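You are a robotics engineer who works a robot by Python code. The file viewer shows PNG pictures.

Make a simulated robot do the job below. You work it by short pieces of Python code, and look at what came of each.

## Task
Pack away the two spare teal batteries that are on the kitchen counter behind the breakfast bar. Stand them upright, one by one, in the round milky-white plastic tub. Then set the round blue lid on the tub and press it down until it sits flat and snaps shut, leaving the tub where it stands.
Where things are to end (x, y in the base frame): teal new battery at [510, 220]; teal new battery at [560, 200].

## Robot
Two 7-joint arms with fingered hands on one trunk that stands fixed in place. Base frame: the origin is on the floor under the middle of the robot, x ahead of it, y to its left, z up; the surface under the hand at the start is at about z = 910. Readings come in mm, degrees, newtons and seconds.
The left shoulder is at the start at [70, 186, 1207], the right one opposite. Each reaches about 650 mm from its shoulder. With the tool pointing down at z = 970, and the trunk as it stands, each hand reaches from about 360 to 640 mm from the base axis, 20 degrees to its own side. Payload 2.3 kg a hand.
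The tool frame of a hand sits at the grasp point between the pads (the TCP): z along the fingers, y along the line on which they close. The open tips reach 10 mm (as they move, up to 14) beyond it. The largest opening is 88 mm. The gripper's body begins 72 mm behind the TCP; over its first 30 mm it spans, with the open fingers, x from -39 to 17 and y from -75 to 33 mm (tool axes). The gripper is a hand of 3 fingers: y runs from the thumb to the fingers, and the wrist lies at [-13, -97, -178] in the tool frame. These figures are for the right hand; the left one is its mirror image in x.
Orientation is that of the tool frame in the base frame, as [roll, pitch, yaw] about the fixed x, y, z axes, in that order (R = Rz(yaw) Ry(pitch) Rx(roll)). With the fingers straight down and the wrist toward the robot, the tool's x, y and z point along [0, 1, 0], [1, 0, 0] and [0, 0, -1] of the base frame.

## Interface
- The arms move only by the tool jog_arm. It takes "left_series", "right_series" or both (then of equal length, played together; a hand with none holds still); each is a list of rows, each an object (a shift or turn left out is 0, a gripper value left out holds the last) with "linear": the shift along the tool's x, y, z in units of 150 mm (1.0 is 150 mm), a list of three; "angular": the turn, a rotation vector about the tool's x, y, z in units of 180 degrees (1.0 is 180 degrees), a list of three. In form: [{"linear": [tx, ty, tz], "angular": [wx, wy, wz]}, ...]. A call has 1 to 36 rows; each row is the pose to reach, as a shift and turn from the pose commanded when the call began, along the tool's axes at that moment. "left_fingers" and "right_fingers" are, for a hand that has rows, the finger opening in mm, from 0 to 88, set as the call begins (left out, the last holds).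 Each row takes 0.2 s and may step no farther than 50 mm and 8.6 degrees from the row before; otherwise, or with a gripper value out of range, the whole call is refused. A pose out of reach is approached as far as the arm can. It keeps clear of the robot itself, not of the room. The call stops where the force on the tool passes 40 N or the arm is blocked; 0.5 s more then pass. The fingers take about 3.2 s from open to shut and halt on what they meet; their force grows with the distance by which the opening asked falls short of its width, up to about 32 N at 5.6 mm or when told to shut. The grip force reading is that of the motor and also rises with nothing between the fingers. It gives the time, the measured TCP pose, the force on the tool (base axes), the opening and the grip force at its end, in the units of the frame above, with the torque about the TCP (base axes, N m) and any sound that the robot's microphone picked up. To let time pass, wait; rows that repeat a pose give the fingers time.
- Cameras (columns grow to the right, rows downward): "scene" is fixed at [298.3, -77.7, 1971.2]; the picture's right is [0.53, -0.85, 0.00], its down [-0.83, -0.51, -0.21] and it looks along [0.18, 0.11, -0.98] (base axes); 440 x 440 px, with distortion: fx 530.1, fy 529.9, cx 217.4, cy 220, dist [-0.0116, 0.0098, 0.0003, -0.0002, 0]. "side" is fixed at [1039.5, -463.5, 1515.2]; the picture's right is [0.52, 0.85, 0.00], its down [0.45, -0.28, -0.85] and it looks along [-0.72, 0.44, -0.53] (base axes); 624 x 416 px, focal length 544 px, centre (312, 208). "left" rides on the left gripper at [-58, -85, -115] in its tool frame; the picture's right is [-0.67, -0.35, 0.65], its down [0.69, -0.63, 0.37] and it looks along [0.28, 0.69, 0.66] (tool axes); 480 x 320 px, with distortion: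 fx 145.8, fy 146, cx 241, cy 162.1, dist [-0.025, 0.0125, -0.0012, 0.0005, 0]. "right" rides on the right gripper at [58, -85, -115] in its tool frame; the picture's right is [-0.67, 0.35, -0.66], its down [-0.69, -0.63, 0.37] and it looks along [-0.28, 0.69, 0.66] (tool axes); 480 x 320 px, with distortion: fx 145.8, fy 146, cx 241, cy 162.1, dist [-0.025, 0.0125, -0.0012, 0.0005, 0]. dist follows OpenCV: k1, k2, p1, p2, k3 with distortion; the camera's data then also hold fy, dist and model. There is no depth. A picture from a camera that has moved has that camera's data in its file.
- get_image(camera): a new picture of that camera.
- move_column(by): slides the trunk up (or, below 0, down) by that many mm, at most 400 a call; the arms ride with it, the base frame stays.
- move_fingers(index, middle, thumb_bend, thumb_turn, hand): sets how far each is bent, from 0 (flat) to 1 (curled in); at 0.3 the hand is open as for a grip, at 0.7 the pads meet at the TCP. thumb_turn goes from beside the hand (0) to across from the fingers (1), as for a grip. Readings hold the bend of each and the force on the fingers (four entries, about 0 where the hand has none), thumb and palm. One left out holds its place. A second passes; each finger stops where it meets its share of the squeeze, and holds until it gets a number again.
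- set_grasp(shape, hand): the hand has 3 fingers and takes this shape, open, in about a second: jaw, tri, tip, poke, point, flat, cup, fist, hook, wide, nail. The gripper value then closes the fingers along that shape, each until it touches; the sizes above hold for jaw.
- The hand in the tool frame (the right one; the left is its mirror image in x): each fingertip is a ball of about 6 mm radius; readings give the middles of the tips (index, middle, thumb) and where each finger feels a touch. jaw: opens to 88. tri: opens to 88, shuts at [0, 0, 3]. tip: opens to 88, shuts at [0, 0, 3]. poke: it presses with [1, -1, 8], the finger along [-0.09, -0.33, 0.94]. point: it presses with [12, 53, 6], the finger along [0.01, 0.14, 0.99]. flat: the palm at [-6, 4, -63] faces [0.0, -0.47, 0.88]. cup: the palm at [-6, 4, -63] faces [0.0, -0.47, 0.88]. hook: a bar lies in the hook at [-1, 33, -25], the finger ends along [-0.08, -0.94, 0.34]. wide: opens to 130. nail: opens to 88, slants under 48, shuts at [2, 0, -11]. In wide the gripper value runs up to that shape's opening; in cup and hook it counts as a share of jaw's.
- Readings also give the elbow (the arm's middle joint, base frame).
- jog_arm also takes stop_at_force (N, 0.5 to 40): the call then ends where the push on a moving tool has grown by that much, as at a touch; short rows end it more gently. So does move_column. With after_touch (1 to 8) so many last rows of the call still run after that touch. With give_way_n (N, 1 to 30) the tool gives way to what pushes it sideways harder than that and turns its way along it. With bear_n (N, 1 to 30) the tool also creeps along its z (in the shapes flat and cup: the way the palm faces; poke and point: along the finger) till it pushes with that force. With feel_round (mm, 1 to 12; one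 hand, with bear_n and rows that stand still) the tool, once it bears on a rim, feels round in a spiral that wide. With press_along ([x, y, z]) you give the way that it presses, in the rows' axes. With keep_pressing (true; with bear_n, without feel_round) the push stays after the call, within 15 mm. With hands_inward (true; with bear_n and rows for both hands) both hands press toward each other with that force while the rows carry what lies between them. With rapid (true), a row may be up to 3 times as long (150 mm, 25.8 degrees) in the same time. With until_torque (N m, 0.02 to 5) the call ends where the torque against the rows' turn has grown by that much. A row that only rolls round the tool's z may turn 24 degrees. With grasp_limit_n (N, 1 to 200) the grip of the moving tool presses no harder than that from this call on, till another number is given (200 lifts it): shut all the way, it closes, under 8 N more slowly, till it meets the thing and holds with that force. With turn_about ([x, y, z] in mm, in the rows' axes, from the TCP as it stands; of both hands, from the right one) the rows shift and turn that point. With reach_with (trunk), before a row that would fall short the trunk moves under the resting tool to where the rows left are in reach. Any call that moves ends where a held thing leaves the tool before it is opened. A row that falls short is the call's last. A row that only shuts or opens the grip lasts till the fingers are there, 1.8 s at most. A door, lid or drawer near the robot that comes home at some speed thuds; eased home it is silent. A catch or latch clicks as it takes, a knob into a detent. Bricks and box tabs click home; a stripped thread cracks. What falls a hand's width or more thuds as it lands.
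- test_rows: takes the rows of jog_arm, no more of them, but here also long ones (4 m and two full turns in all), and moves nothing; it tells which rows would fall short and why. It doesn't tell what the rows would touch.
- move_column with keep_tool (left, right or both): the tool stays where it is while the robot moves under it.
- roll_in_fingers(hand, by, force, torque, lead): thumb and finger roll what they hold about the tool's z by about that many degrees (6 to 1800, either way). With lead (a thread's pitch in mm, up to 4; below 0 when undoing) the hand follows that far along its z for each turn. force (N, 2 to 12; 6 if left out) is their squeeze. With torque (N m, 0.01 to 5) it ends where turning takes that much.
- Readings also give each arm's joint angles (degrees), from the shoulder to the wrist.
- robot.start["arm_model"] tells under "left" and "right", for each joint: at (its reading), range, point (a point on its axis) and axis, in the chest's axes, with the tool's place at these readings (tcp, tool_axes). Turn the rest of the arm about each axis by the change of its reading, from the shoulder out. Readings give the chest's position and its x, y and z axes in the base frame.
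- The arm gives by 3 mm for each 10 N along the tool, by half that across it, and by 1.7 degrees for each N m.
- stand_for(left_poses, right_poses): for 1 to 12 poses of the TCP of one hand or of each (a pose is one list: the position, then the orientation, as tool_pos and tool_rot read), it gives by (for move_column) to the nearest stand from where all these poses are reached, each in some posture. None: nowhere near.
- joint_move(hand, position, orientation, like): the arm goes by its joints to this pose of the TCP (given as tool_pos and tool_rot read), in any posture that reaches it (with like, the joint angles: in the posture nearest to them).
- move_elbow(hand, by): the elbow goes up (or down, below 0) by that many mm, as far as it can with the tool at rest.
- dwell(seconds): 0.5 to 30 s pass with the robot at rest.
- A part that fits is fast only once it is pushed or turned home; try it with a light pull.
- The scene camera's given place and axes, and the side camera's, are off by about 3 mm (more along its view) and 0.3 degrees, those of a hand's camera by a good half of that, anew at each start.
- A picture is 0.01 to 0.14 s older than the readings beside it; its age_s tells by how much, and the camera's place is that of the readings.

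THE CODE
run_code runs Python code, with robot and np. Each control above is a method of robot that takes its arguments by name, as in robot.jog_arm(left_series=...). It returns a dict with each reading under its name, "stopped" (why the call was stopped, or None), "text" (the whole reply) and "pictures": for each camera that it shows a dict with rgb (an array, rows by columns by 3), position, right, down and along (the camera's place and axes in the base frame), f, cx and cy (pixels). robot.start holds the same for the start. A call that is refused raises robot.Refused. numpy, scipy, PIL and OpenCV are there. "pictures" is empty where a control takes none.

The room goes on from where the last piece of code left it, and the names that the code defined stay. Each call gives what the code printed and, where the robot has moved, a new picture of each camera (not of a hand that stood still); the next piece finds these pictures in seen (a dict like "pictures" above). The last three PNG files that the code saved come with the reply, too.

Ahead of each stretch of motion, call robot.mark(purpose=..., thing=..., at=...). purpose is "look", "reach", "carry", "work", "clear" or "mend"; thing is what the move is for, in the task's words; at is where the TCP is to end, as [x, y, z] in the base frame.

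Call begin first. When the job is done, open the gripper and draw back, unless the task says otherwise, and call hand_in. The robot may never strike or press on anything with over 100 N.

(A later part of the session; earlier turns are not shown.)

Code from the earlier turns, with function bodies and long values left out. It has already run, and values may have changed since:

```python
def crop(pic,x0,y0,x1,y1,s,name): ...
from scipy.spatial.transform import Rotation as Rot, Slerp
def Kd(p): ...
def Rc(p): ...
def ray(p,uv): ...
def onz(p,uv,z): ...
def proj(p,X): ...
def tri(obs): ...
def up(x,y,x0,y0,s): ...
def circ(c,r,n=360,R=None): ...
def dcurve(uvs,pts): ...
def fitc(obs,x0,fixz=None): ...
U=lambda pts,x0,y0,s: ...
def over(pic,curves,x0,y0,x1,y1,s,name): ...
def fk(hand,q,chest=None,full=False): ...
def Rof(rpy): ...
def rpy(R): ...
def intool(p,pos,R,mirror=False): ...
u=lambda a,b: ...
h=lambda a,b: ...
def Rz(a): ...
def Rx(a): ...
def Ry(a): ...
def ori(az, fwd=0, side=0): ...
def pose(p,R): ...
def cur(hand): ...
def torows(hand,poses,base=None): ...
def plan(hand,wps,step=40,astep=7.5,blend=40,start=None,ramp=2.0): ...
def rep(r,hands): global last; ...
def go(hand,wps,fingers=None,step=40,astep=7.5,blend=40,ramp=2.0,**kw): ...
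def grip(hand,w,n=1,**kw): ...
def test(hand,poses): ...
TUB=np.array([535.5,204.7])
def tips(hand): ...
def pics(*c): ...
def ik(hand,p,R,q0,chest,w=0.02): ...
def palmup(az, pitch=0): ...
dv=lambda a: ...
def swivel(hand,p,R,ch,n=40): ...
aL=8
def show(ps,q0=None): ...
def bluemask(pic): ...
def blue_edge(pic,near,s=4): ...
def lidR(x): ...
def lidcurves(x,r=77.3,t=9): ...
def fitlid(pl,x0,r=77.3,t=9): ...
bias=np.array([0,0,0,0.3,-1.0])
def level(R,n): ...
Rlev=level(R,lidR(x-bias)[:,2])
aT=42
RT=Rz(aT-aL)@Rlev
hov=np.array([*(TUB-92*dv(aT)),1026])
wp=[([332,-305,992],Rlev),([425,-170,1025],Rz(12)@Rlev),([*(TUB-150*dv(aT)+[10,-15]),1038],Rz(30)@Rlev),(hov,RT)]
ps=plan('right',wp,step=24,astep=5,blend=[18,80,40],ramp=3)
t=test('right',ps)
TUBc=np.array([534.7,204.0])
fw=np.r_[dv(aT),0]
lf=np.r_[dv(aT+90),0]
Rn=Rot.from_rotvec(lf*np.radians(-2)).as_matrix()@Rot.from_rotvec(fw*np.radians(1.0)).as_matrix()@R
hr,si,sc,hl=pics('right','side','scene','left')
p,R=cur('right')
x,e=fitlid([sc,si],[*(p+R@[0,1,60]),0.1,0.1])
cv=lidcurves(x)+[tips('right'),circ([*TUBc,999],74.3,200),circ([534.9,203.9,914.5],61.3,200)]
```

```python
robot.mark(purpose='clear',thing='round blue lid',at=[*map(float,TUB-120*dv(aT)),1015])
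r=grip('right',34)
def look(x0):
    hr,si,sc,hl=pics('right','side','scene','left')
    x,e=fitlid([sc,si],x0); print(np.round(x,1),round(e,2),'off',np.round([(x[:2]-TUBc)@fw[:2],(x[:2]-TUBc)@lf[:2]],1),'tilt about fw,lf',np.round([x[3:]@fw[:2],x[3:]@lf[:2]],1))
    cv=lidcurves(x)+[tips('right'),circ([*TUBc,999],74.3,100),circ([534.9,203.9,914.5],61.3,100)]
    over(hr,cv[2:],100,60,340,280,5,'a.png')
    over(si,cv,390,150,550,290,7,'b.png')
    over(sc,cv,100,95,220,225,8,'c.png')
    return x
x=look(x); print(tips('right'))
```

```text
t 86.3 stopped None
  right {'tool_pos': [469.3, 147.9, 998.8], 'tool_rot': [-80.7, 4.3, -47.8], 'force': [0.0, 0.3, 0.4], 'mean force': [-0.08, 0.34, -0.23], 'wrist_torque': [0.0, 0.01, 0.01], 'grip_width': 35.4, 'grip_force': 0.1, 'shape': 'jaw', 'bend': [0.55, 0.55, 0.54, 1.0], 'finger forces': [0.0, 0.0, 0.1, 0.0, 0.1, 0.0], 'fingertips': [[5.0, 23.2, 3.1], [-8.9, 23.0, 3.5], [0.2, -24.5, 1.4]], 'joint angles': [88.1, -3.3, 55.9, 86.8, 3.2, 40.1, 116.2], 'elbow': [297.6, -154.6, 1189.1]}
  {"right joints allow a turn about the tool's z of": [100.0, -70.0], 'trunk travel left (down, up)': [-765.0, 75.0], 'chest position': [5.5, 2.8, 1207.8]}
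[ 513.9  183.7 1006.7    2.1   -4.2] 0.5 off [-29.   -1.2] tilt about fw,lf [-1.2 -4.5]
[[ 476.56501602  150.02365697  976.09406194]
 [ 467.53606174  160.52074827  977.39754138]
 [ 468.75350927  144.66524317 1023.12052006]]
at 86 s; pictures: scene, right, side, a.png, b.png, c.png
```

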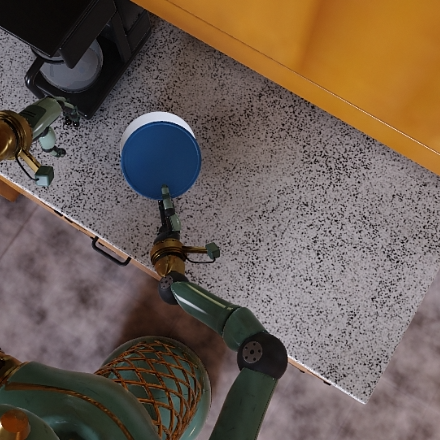

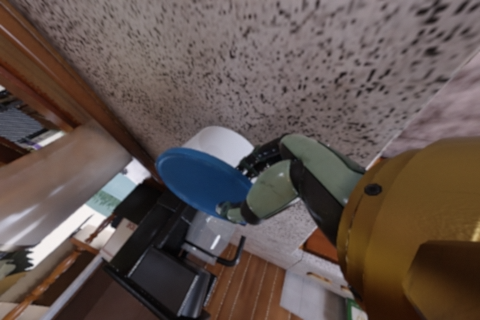

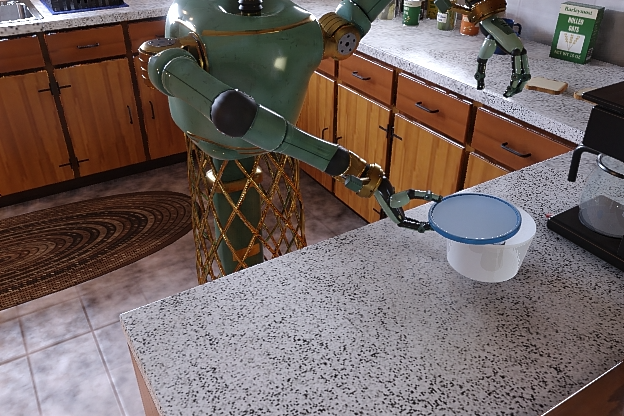

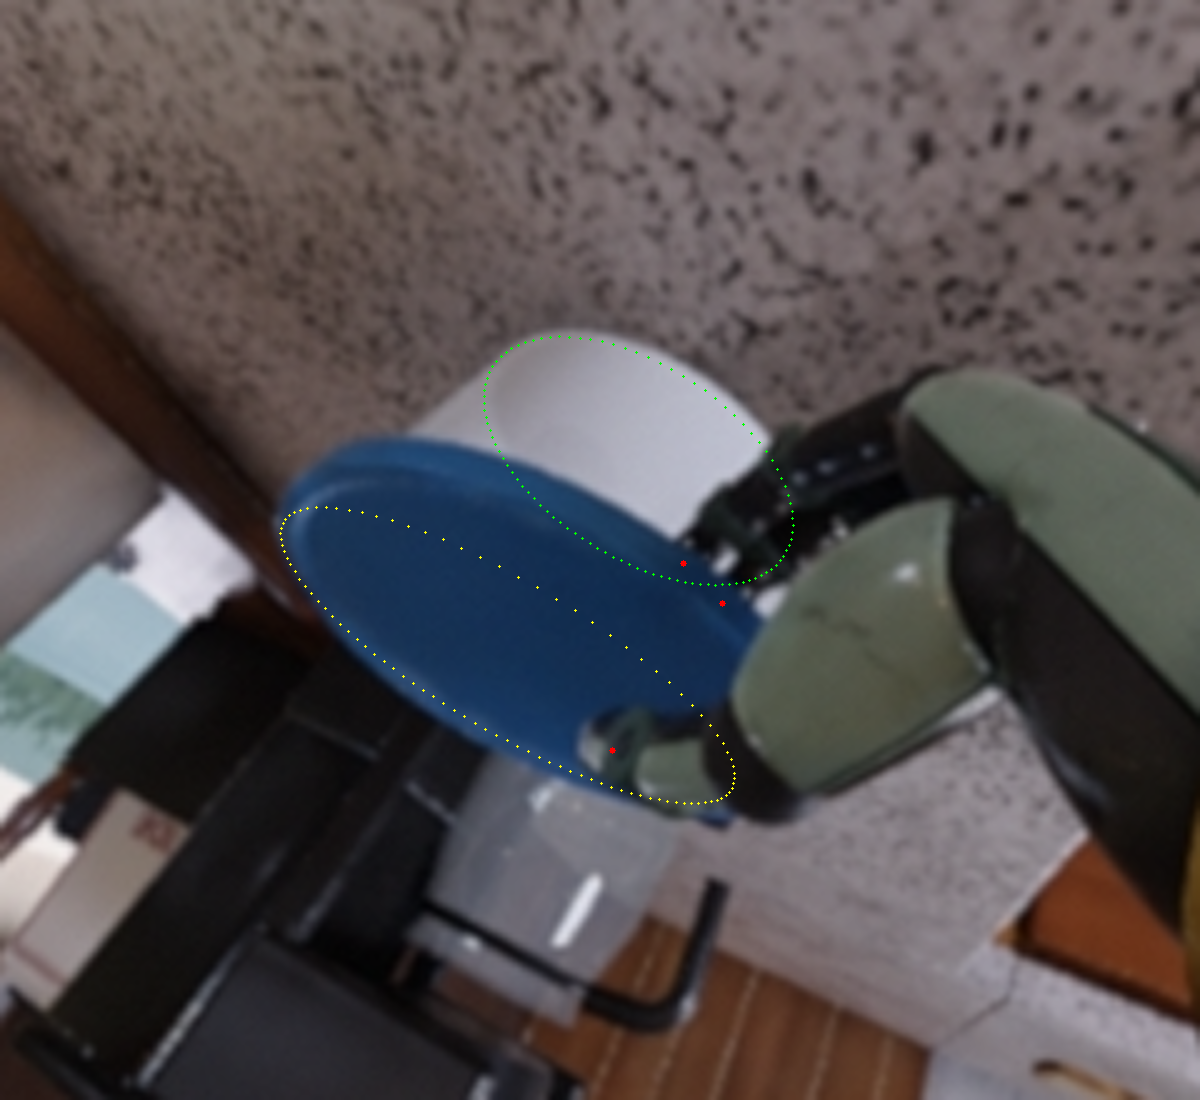

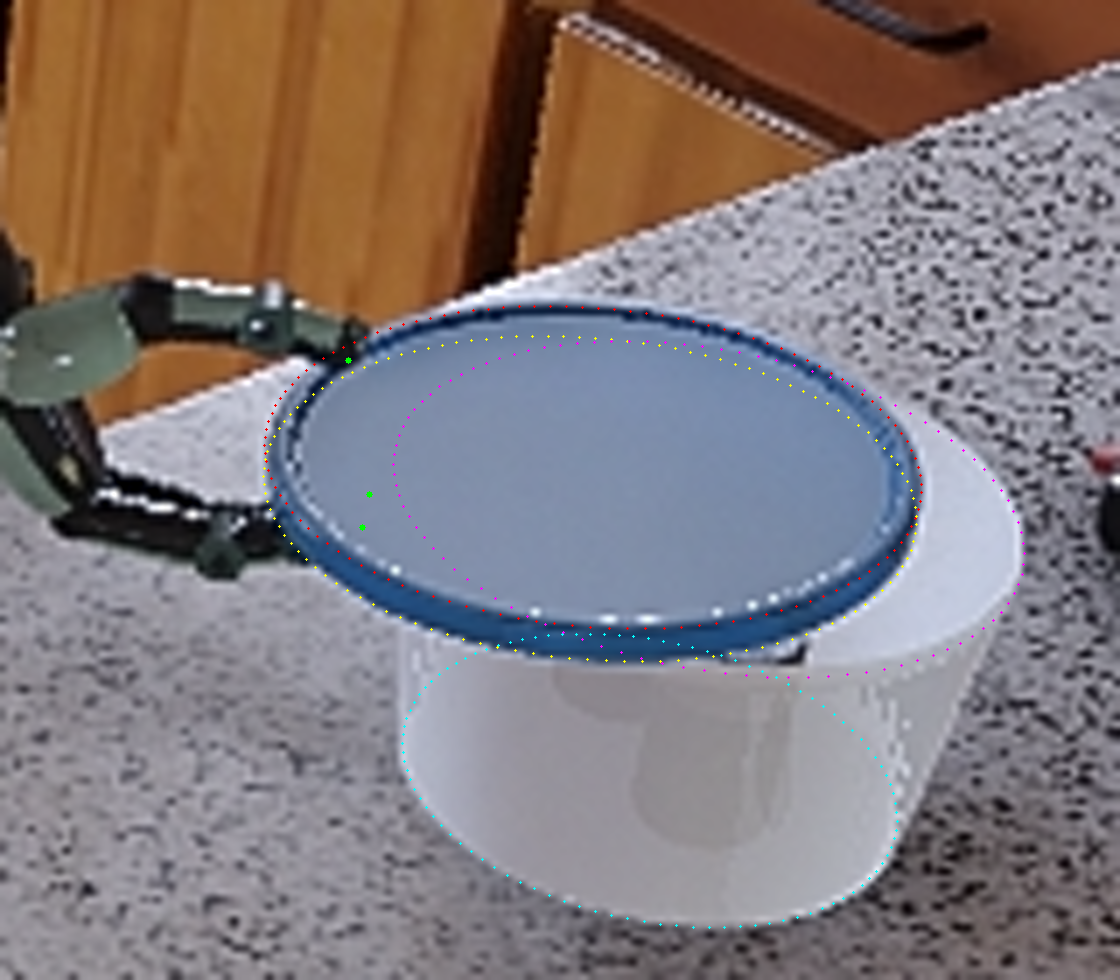

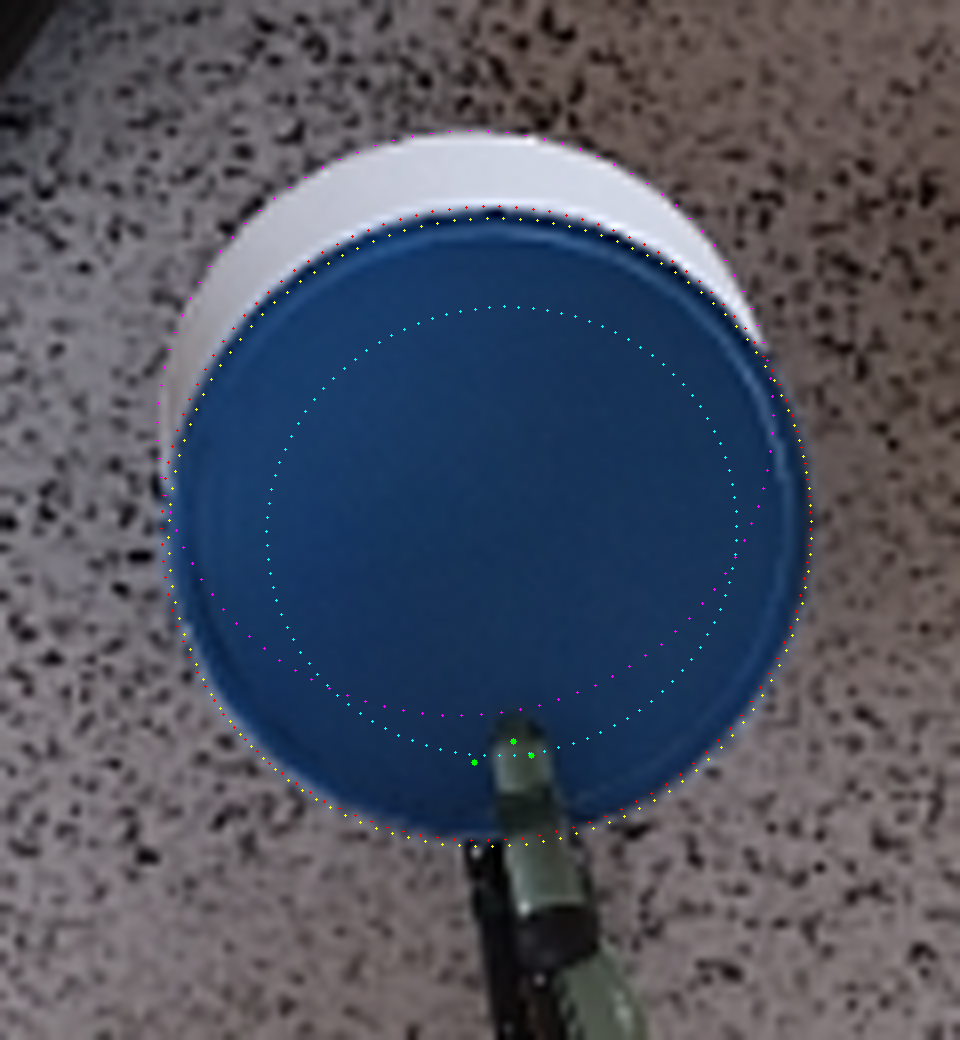

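```python
p,R=cur('right')
pA=p-37*fw-6.5*lf+[0,0,15.5]
robot.mark(purpose='reach',thing='round blue lid',at=[*map(float,pA)])
r=go('right',[(p-38*fw-5*lf+[0,0,0],R),(pA,R)],step=11,blend=8)
p1,R1=cur('right'); print(p1-pA)
robot.mark(purpose='work',thing='round blue lid',at=[*map(float,pA+35*fw+[0,0,2])])
r=go('right',[(p1+22*fw+[0,0,1.2],R1)],step=3,ramp=1,stop_at_force=1.5)
x=look(x+np.r_[16*fw,0,0]); t=tips('right'); print(t,(t[:,:2]-TUBc)@fw[:2],(t[:,:2]-TUBc)@lf[:2])
```

```text
t 88.0 stopped None
  right {'tool_pos': [447.3, 116.4, 1013.3], 'tool_rot': [-80.8, 4.4, -47.8], 'force': [-0.1, 0.2, 1.0], 'wrist_torque': [0.0, -0.01, -0.02], 'grip_width': 35.4, 'grip_force': 0.1, 'shape': 'jaw', 'bend': [0.55, 0.55, 0.53, 1.0], 'finger forces': [0.0, 0.1, 0.0, 0.1, 0.0, 0.1], 'fingertips': [[5.0, 23.2, 3.1], [-8.9, 23.0, 3.5], [0.2, -24.5, 1.4]], 'joint angles': [92.9, 3.9, 54.9, 102.2, 1.8, 46.6, 117.8], 'elbow': [301.7, -182.0, 1203.4]}
  {"right joints allow a turn about the tool's z of": [140.0, -90.0], 'trunk travel left (down, up)': [-765.0, 75.0], 'chest position': [5.2, 3.1, 1205.2]}
[ 1.1470096 -1.9117262 -1.       ]
t 90.0 stopped None
  right {'tool_pos': [463.2, 130.7, 1014.4], 'tool_rot': [-80.9, 4.3, -47.9], 'force': [-0.1, -0.4, -0.2], 'wrist_torque': [0.02, -0.01, -0.02], 'grip_width': 35.4, 'grip_force': 0.1, 'shape': 'jaw', 'bend': [0.55, 0.55, 0.53, 1.0], 'finger forces': [0.0, 0.0, 0.0, 0.0, 0.0, 0.0], 'fingertips': [[5.0, 23.2, 3.1], [-8.9, 23.0, 3.5], [0.2, -24.5, 1.4]], 'joint angles': [92.5, 0.5, 55.5, 94.9, 4.1, 42.4, 117.0], 'elbow': [296.0, -170.2, 1205.6]}
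  {"right joints allow a turn about the tool's z of": [120.0, -80.0], 'trunk travel left (down, up)': [-765.0, 75.0], 'chest position': [5.4, 3.3, 1205.2]}
[ 523.7  192.  1007.7    2.2   -3.8] 0.51 off [-16.2  -1.5] tilt about fw,lf [-0.9 -4.3]
[[ 470.40949266  132.75985345  991.67049892]
 [ 461.39948629  143.27336941  992.97271524]
 [ 462.71152726  127.52283149 1038.72934431]] [ -95.44612032  -95.10694462 -104.67107515] [-9.92300011  3.9189359  -8.66392163]
at 90 s; pictures: scene, right, side, a.png, b.png, c.png
```

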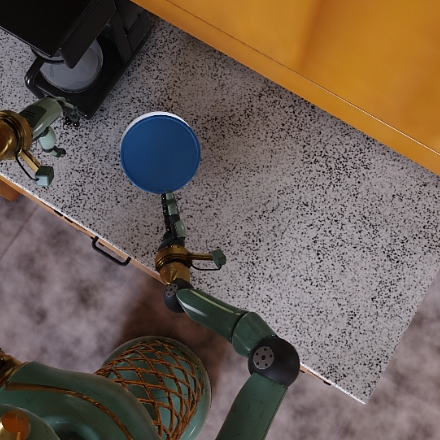

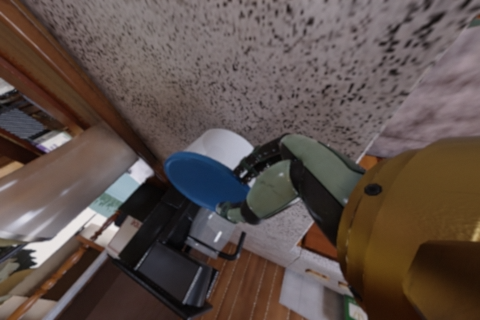

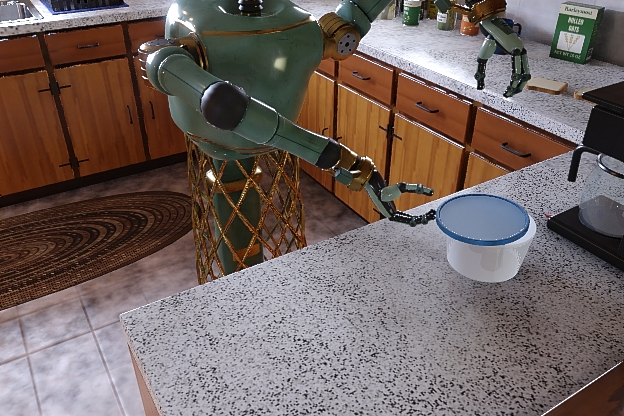

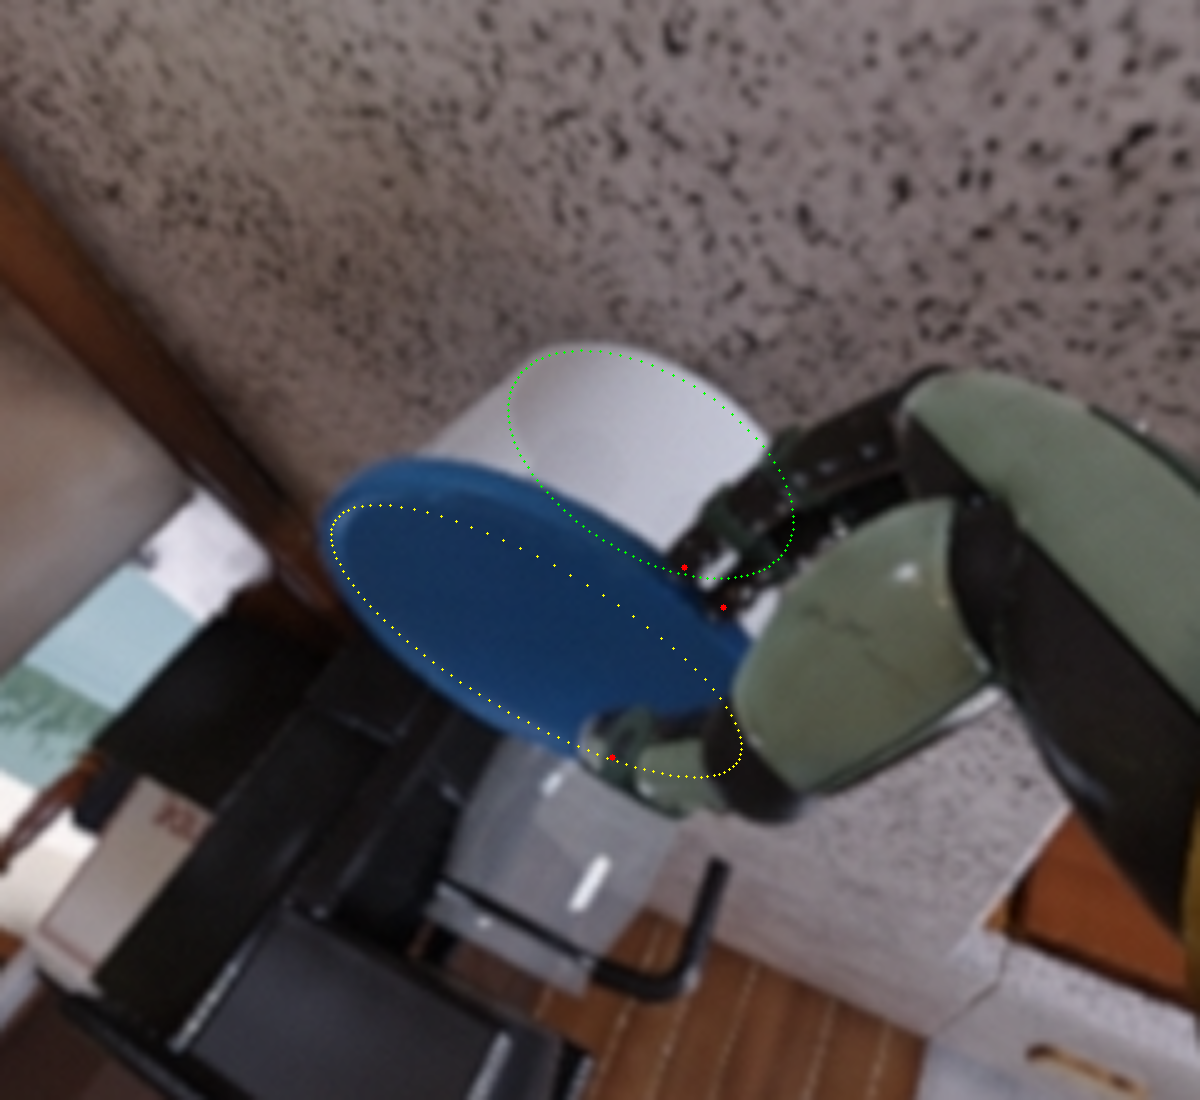

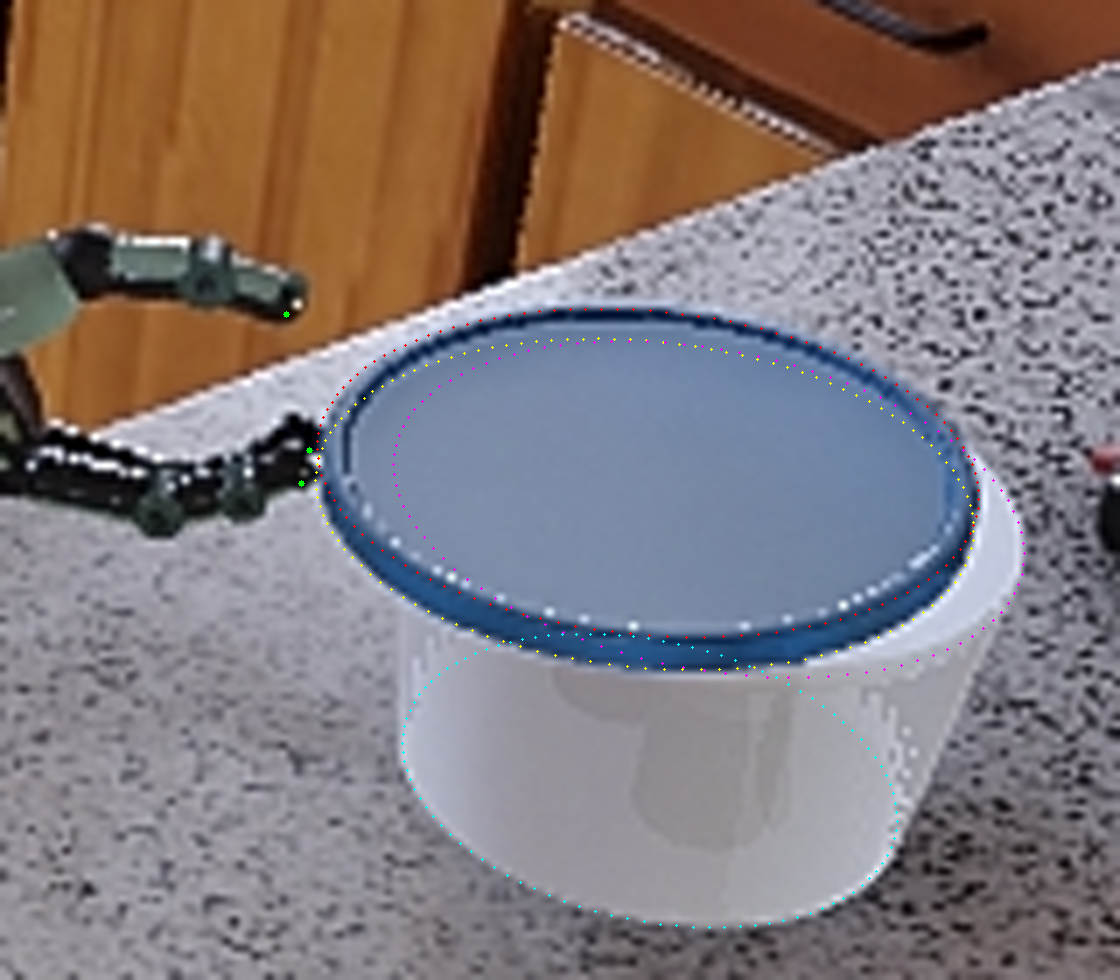

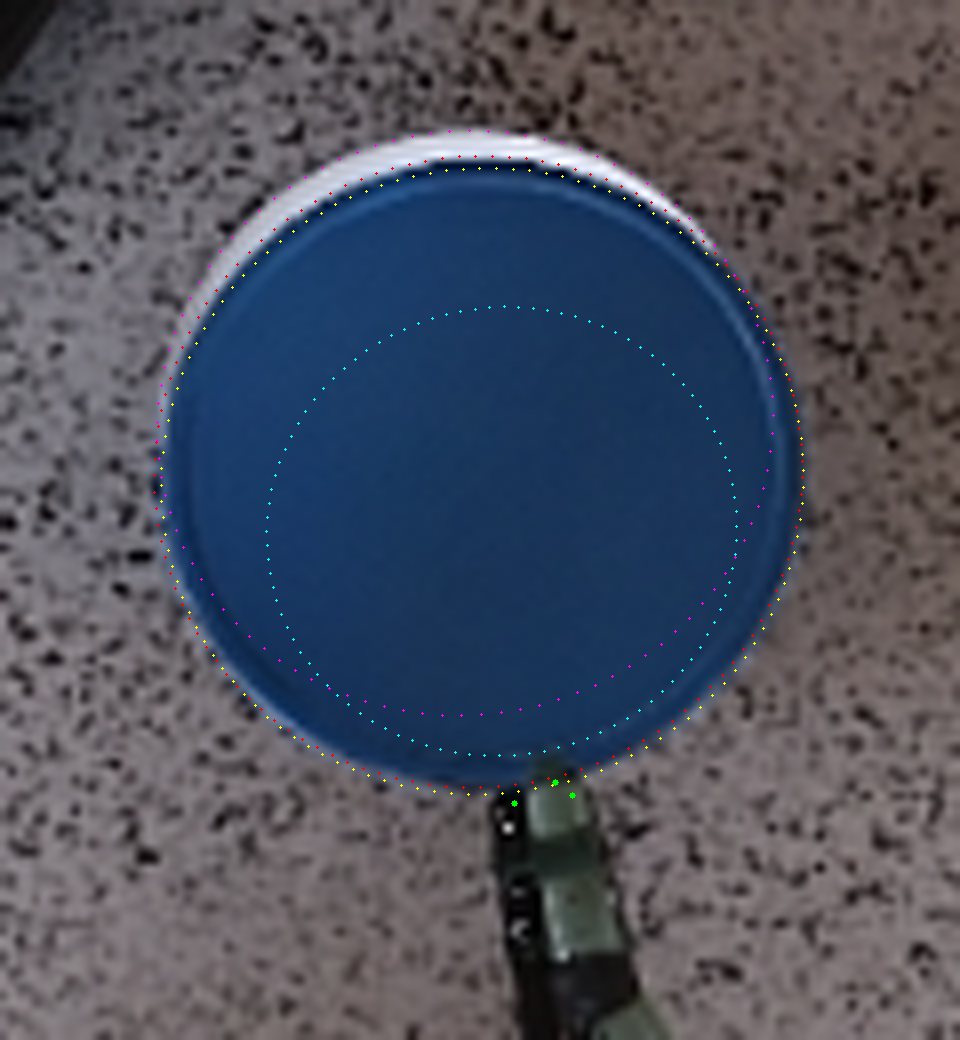

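```python
p1,R1=cur('right')
r=go('right',[(p1+16.2*fw+1.8*lf+[0,0,1.5],R1)],step=2,ramp=1,stop_at_force=1.5)
x=look(x+np.r_[16*fw,0,0]); t=tips('right'); print(t,(t[:,:2]-TUBc)@fw[:2],(t[:,:2]-TUBc)@lf[:2])
```

```text
t 92.3 stopped None
  right {'tool_pos': [471.8, 143.3, 1015.9], 'tool_rot': [-80.9, 4.4, -47.9], 'force': [-0.2, -0.3, -0.9], 'wrist_torque': [-0.01, 0.0, 0.0], 'grip_width': 35.4, 'grip_force': 0.0, 'shape': 'jaw', 'bend': [0.55, 0.55, 0.53, 1.0], 'finger forces': [0.7, 0.4, 0.1, 0.0, 0.0, 0.0], 'fingertips': [[5.0, 23.2, 3.1], [-8.9, 23.0, 3.5], [0.2, -24.5, 1.4]], 'touch': [[7.4, 24.4, 10.3], [-5.6, 22.2, 9.8], None], 'joint angles': [92.5, -2.5, 55.9, 89.5, 6.5, 39.4, 116.1], 'elbow': [294.5, -157.2, 1201.2]}
  {"right joints allow a turn about the tool's z of": [110.0, -80.0], 'trunk travel left (down, up)': [-765.0, 75.0], 'chest position': [5.1, 3.0, 1205.2]}
[ 533.9  204.  1008.2    1.6   -2.8] 0.49 off [-0.6  0.6] tilt about fw,lf [-0.6 -3.1]
[[ 478.98289316  145.3892917   993.1647651 ]
 [ 469.97442467  155.90110566  994.49113709]
 [ 471.33999331  140.09132749 1040.22576442]] [-80.62409842 -80.28491872 -89.84890991] [-6.27422311  7.56541903 -5.09727958]
at 92 s; pictures: scene, right, side, a.png, b.png, c.png
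```

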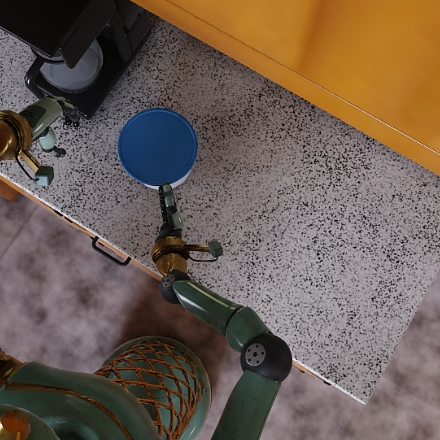

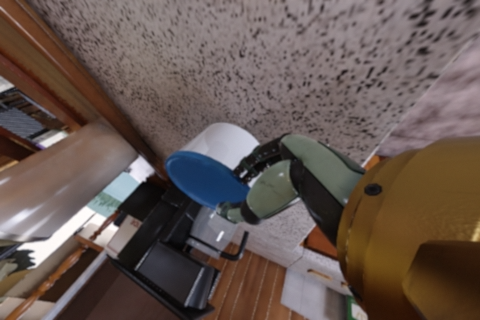

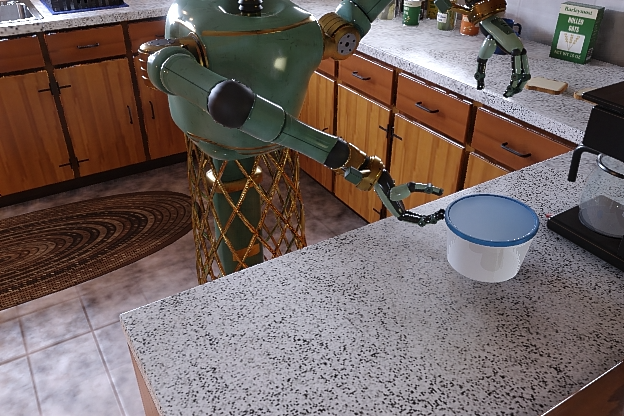

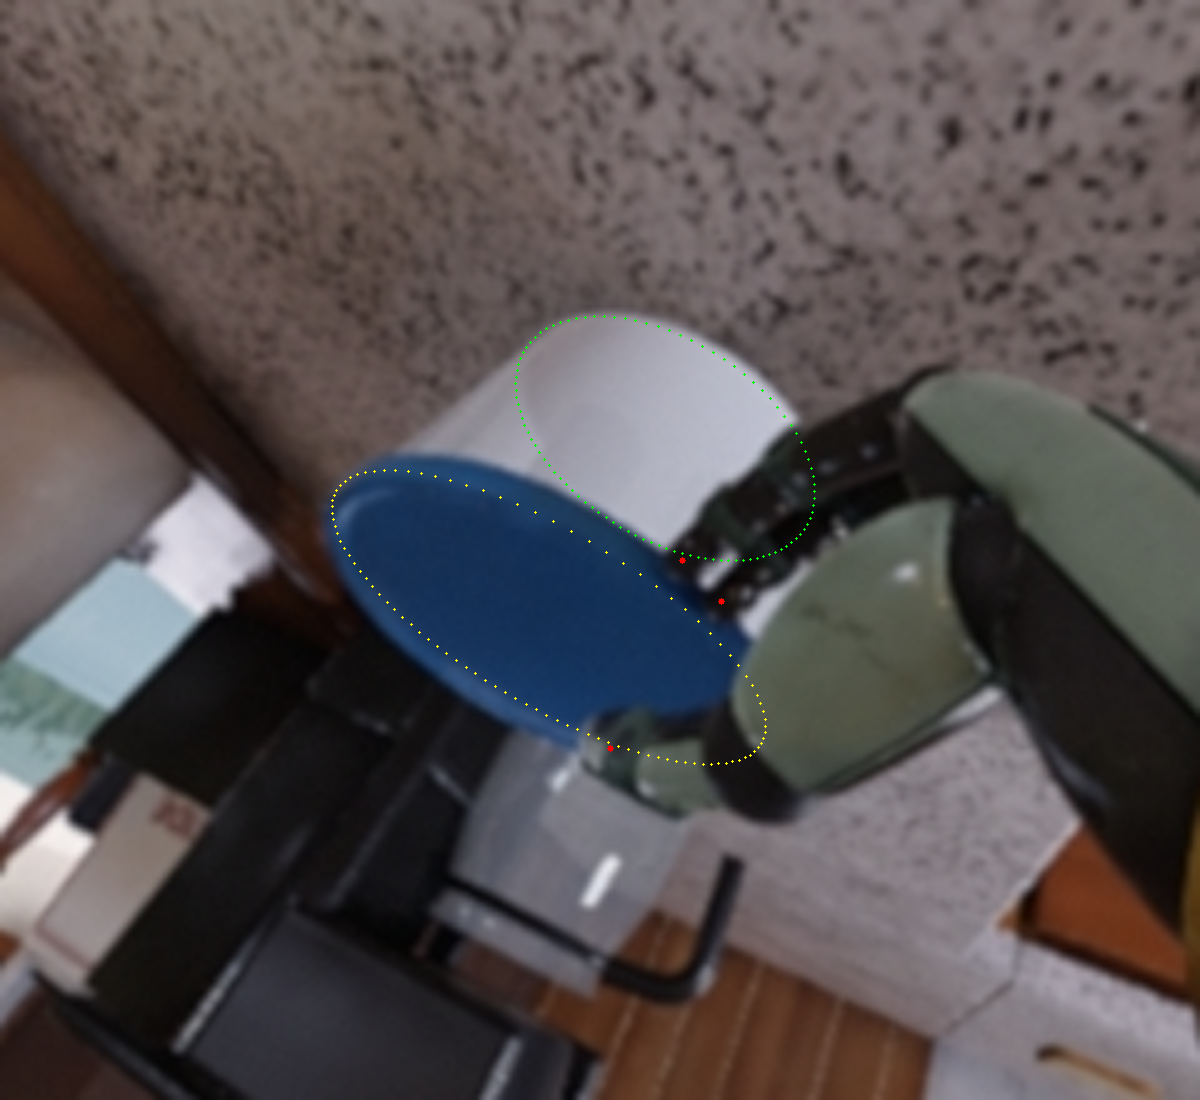

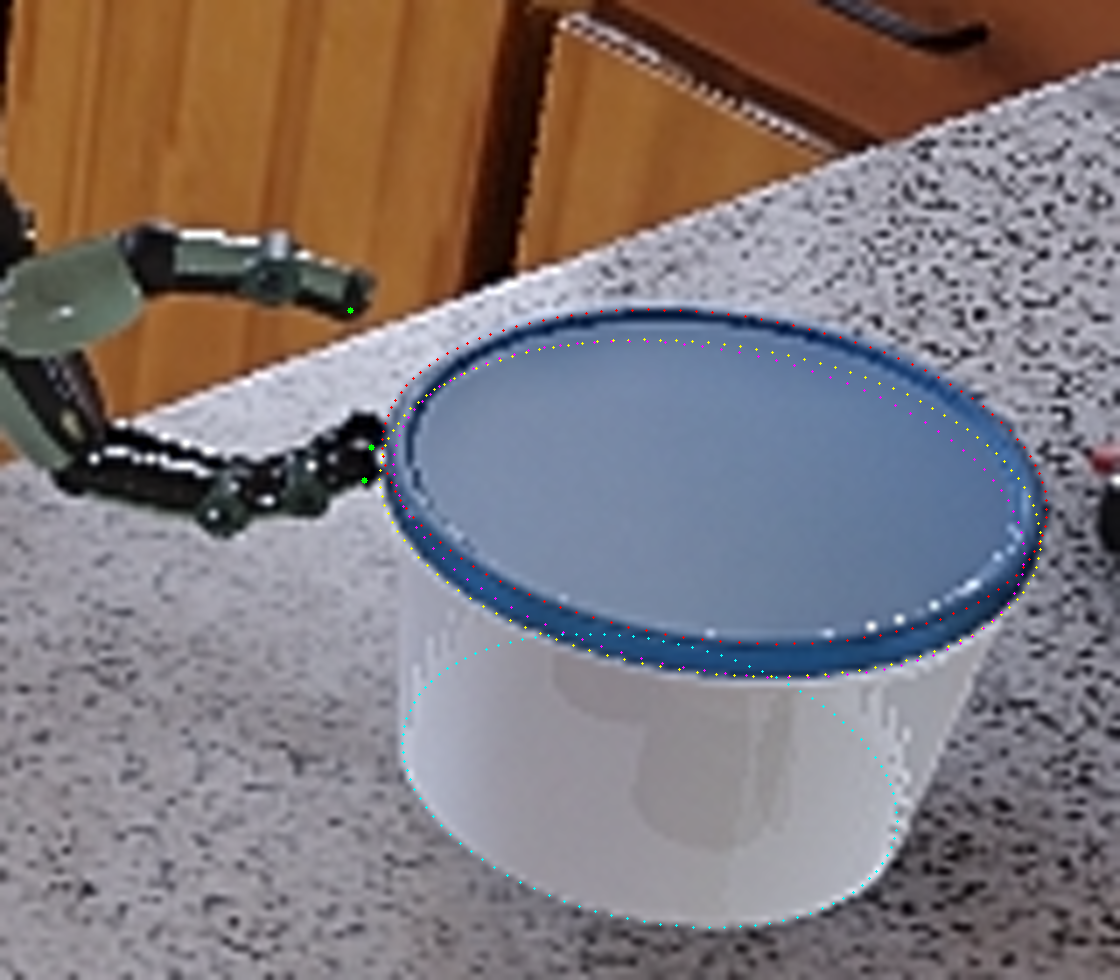

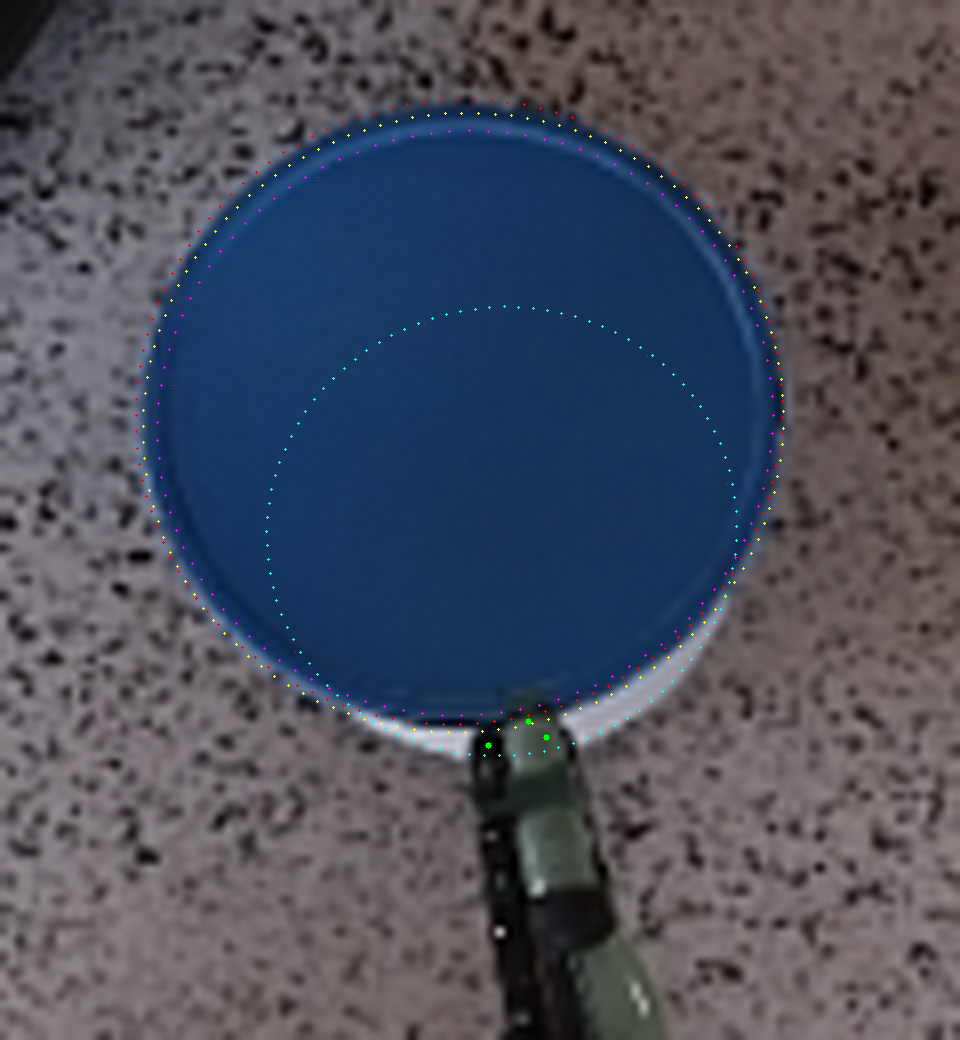

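```python
Rpr=ori(-20,0,0); PC=np.array([538.5,207.5])
robot.mark(purpose='reach',thing='round blue lid',at=[538.5,207.5,1015])
r=go('left',[([*PC,1085],Rpr),([*PC,1025],Rpr)],fingers=0,step=28,blend=45,ramp=3,grasp_limit_n=20)
x=look(x); print(tips('left'))
```

```text
t 95.8 stopped None
  left {'tool_pos': [542.0, 208.1, 1025.1], 'tool_rot': [179.6, 0.0, 69.8], 'force': [0.1, -0.3, -0.2], 'wrist_torque': [0.0, -0.01, -0.03], 'grip_width': 0.0, 'grip_force': 2.9, 'shape': 'jaw', 'bend': [0.7, 0.71, 0.7, 1.0], 'finger forces': [0.0, 0.0, 0.0, 0.0, 0.1, 0.1], 'fingertips': [[-4.9, 5.0, 3.8], [8.2, 1.2, 3.5], [-0.4, -2.8, 2.2]], 'joint angles': [94.5, 44.2, 81.7, 72.2, 88.4, 48.8, -169.9], 'elbow': [253.3, 330.8, 1215.4]}
  {"left joints allow a turn about the tool's z of": [0.0, -90.0], 'trunk travel left (down, up)': [-765.0, 75.0], 'chest position': [7.6, 2.9, 1207.2]}
[ 534.8  205.3 1007.8    1.4   -2.8] 1.72 off [0.9 0.9] tilt about fw,lf [-0.8 -3. ]
[[ 545.02528667  201.76577492 1021.3349989 ]
 [ 545.98054094  215.37285789 1021.6084628 ]
 [ 539.24857839  208.68611083 1022.88050608]]
at 96 s; pictures: scene, left, side, a.png, b.png, c.png
```

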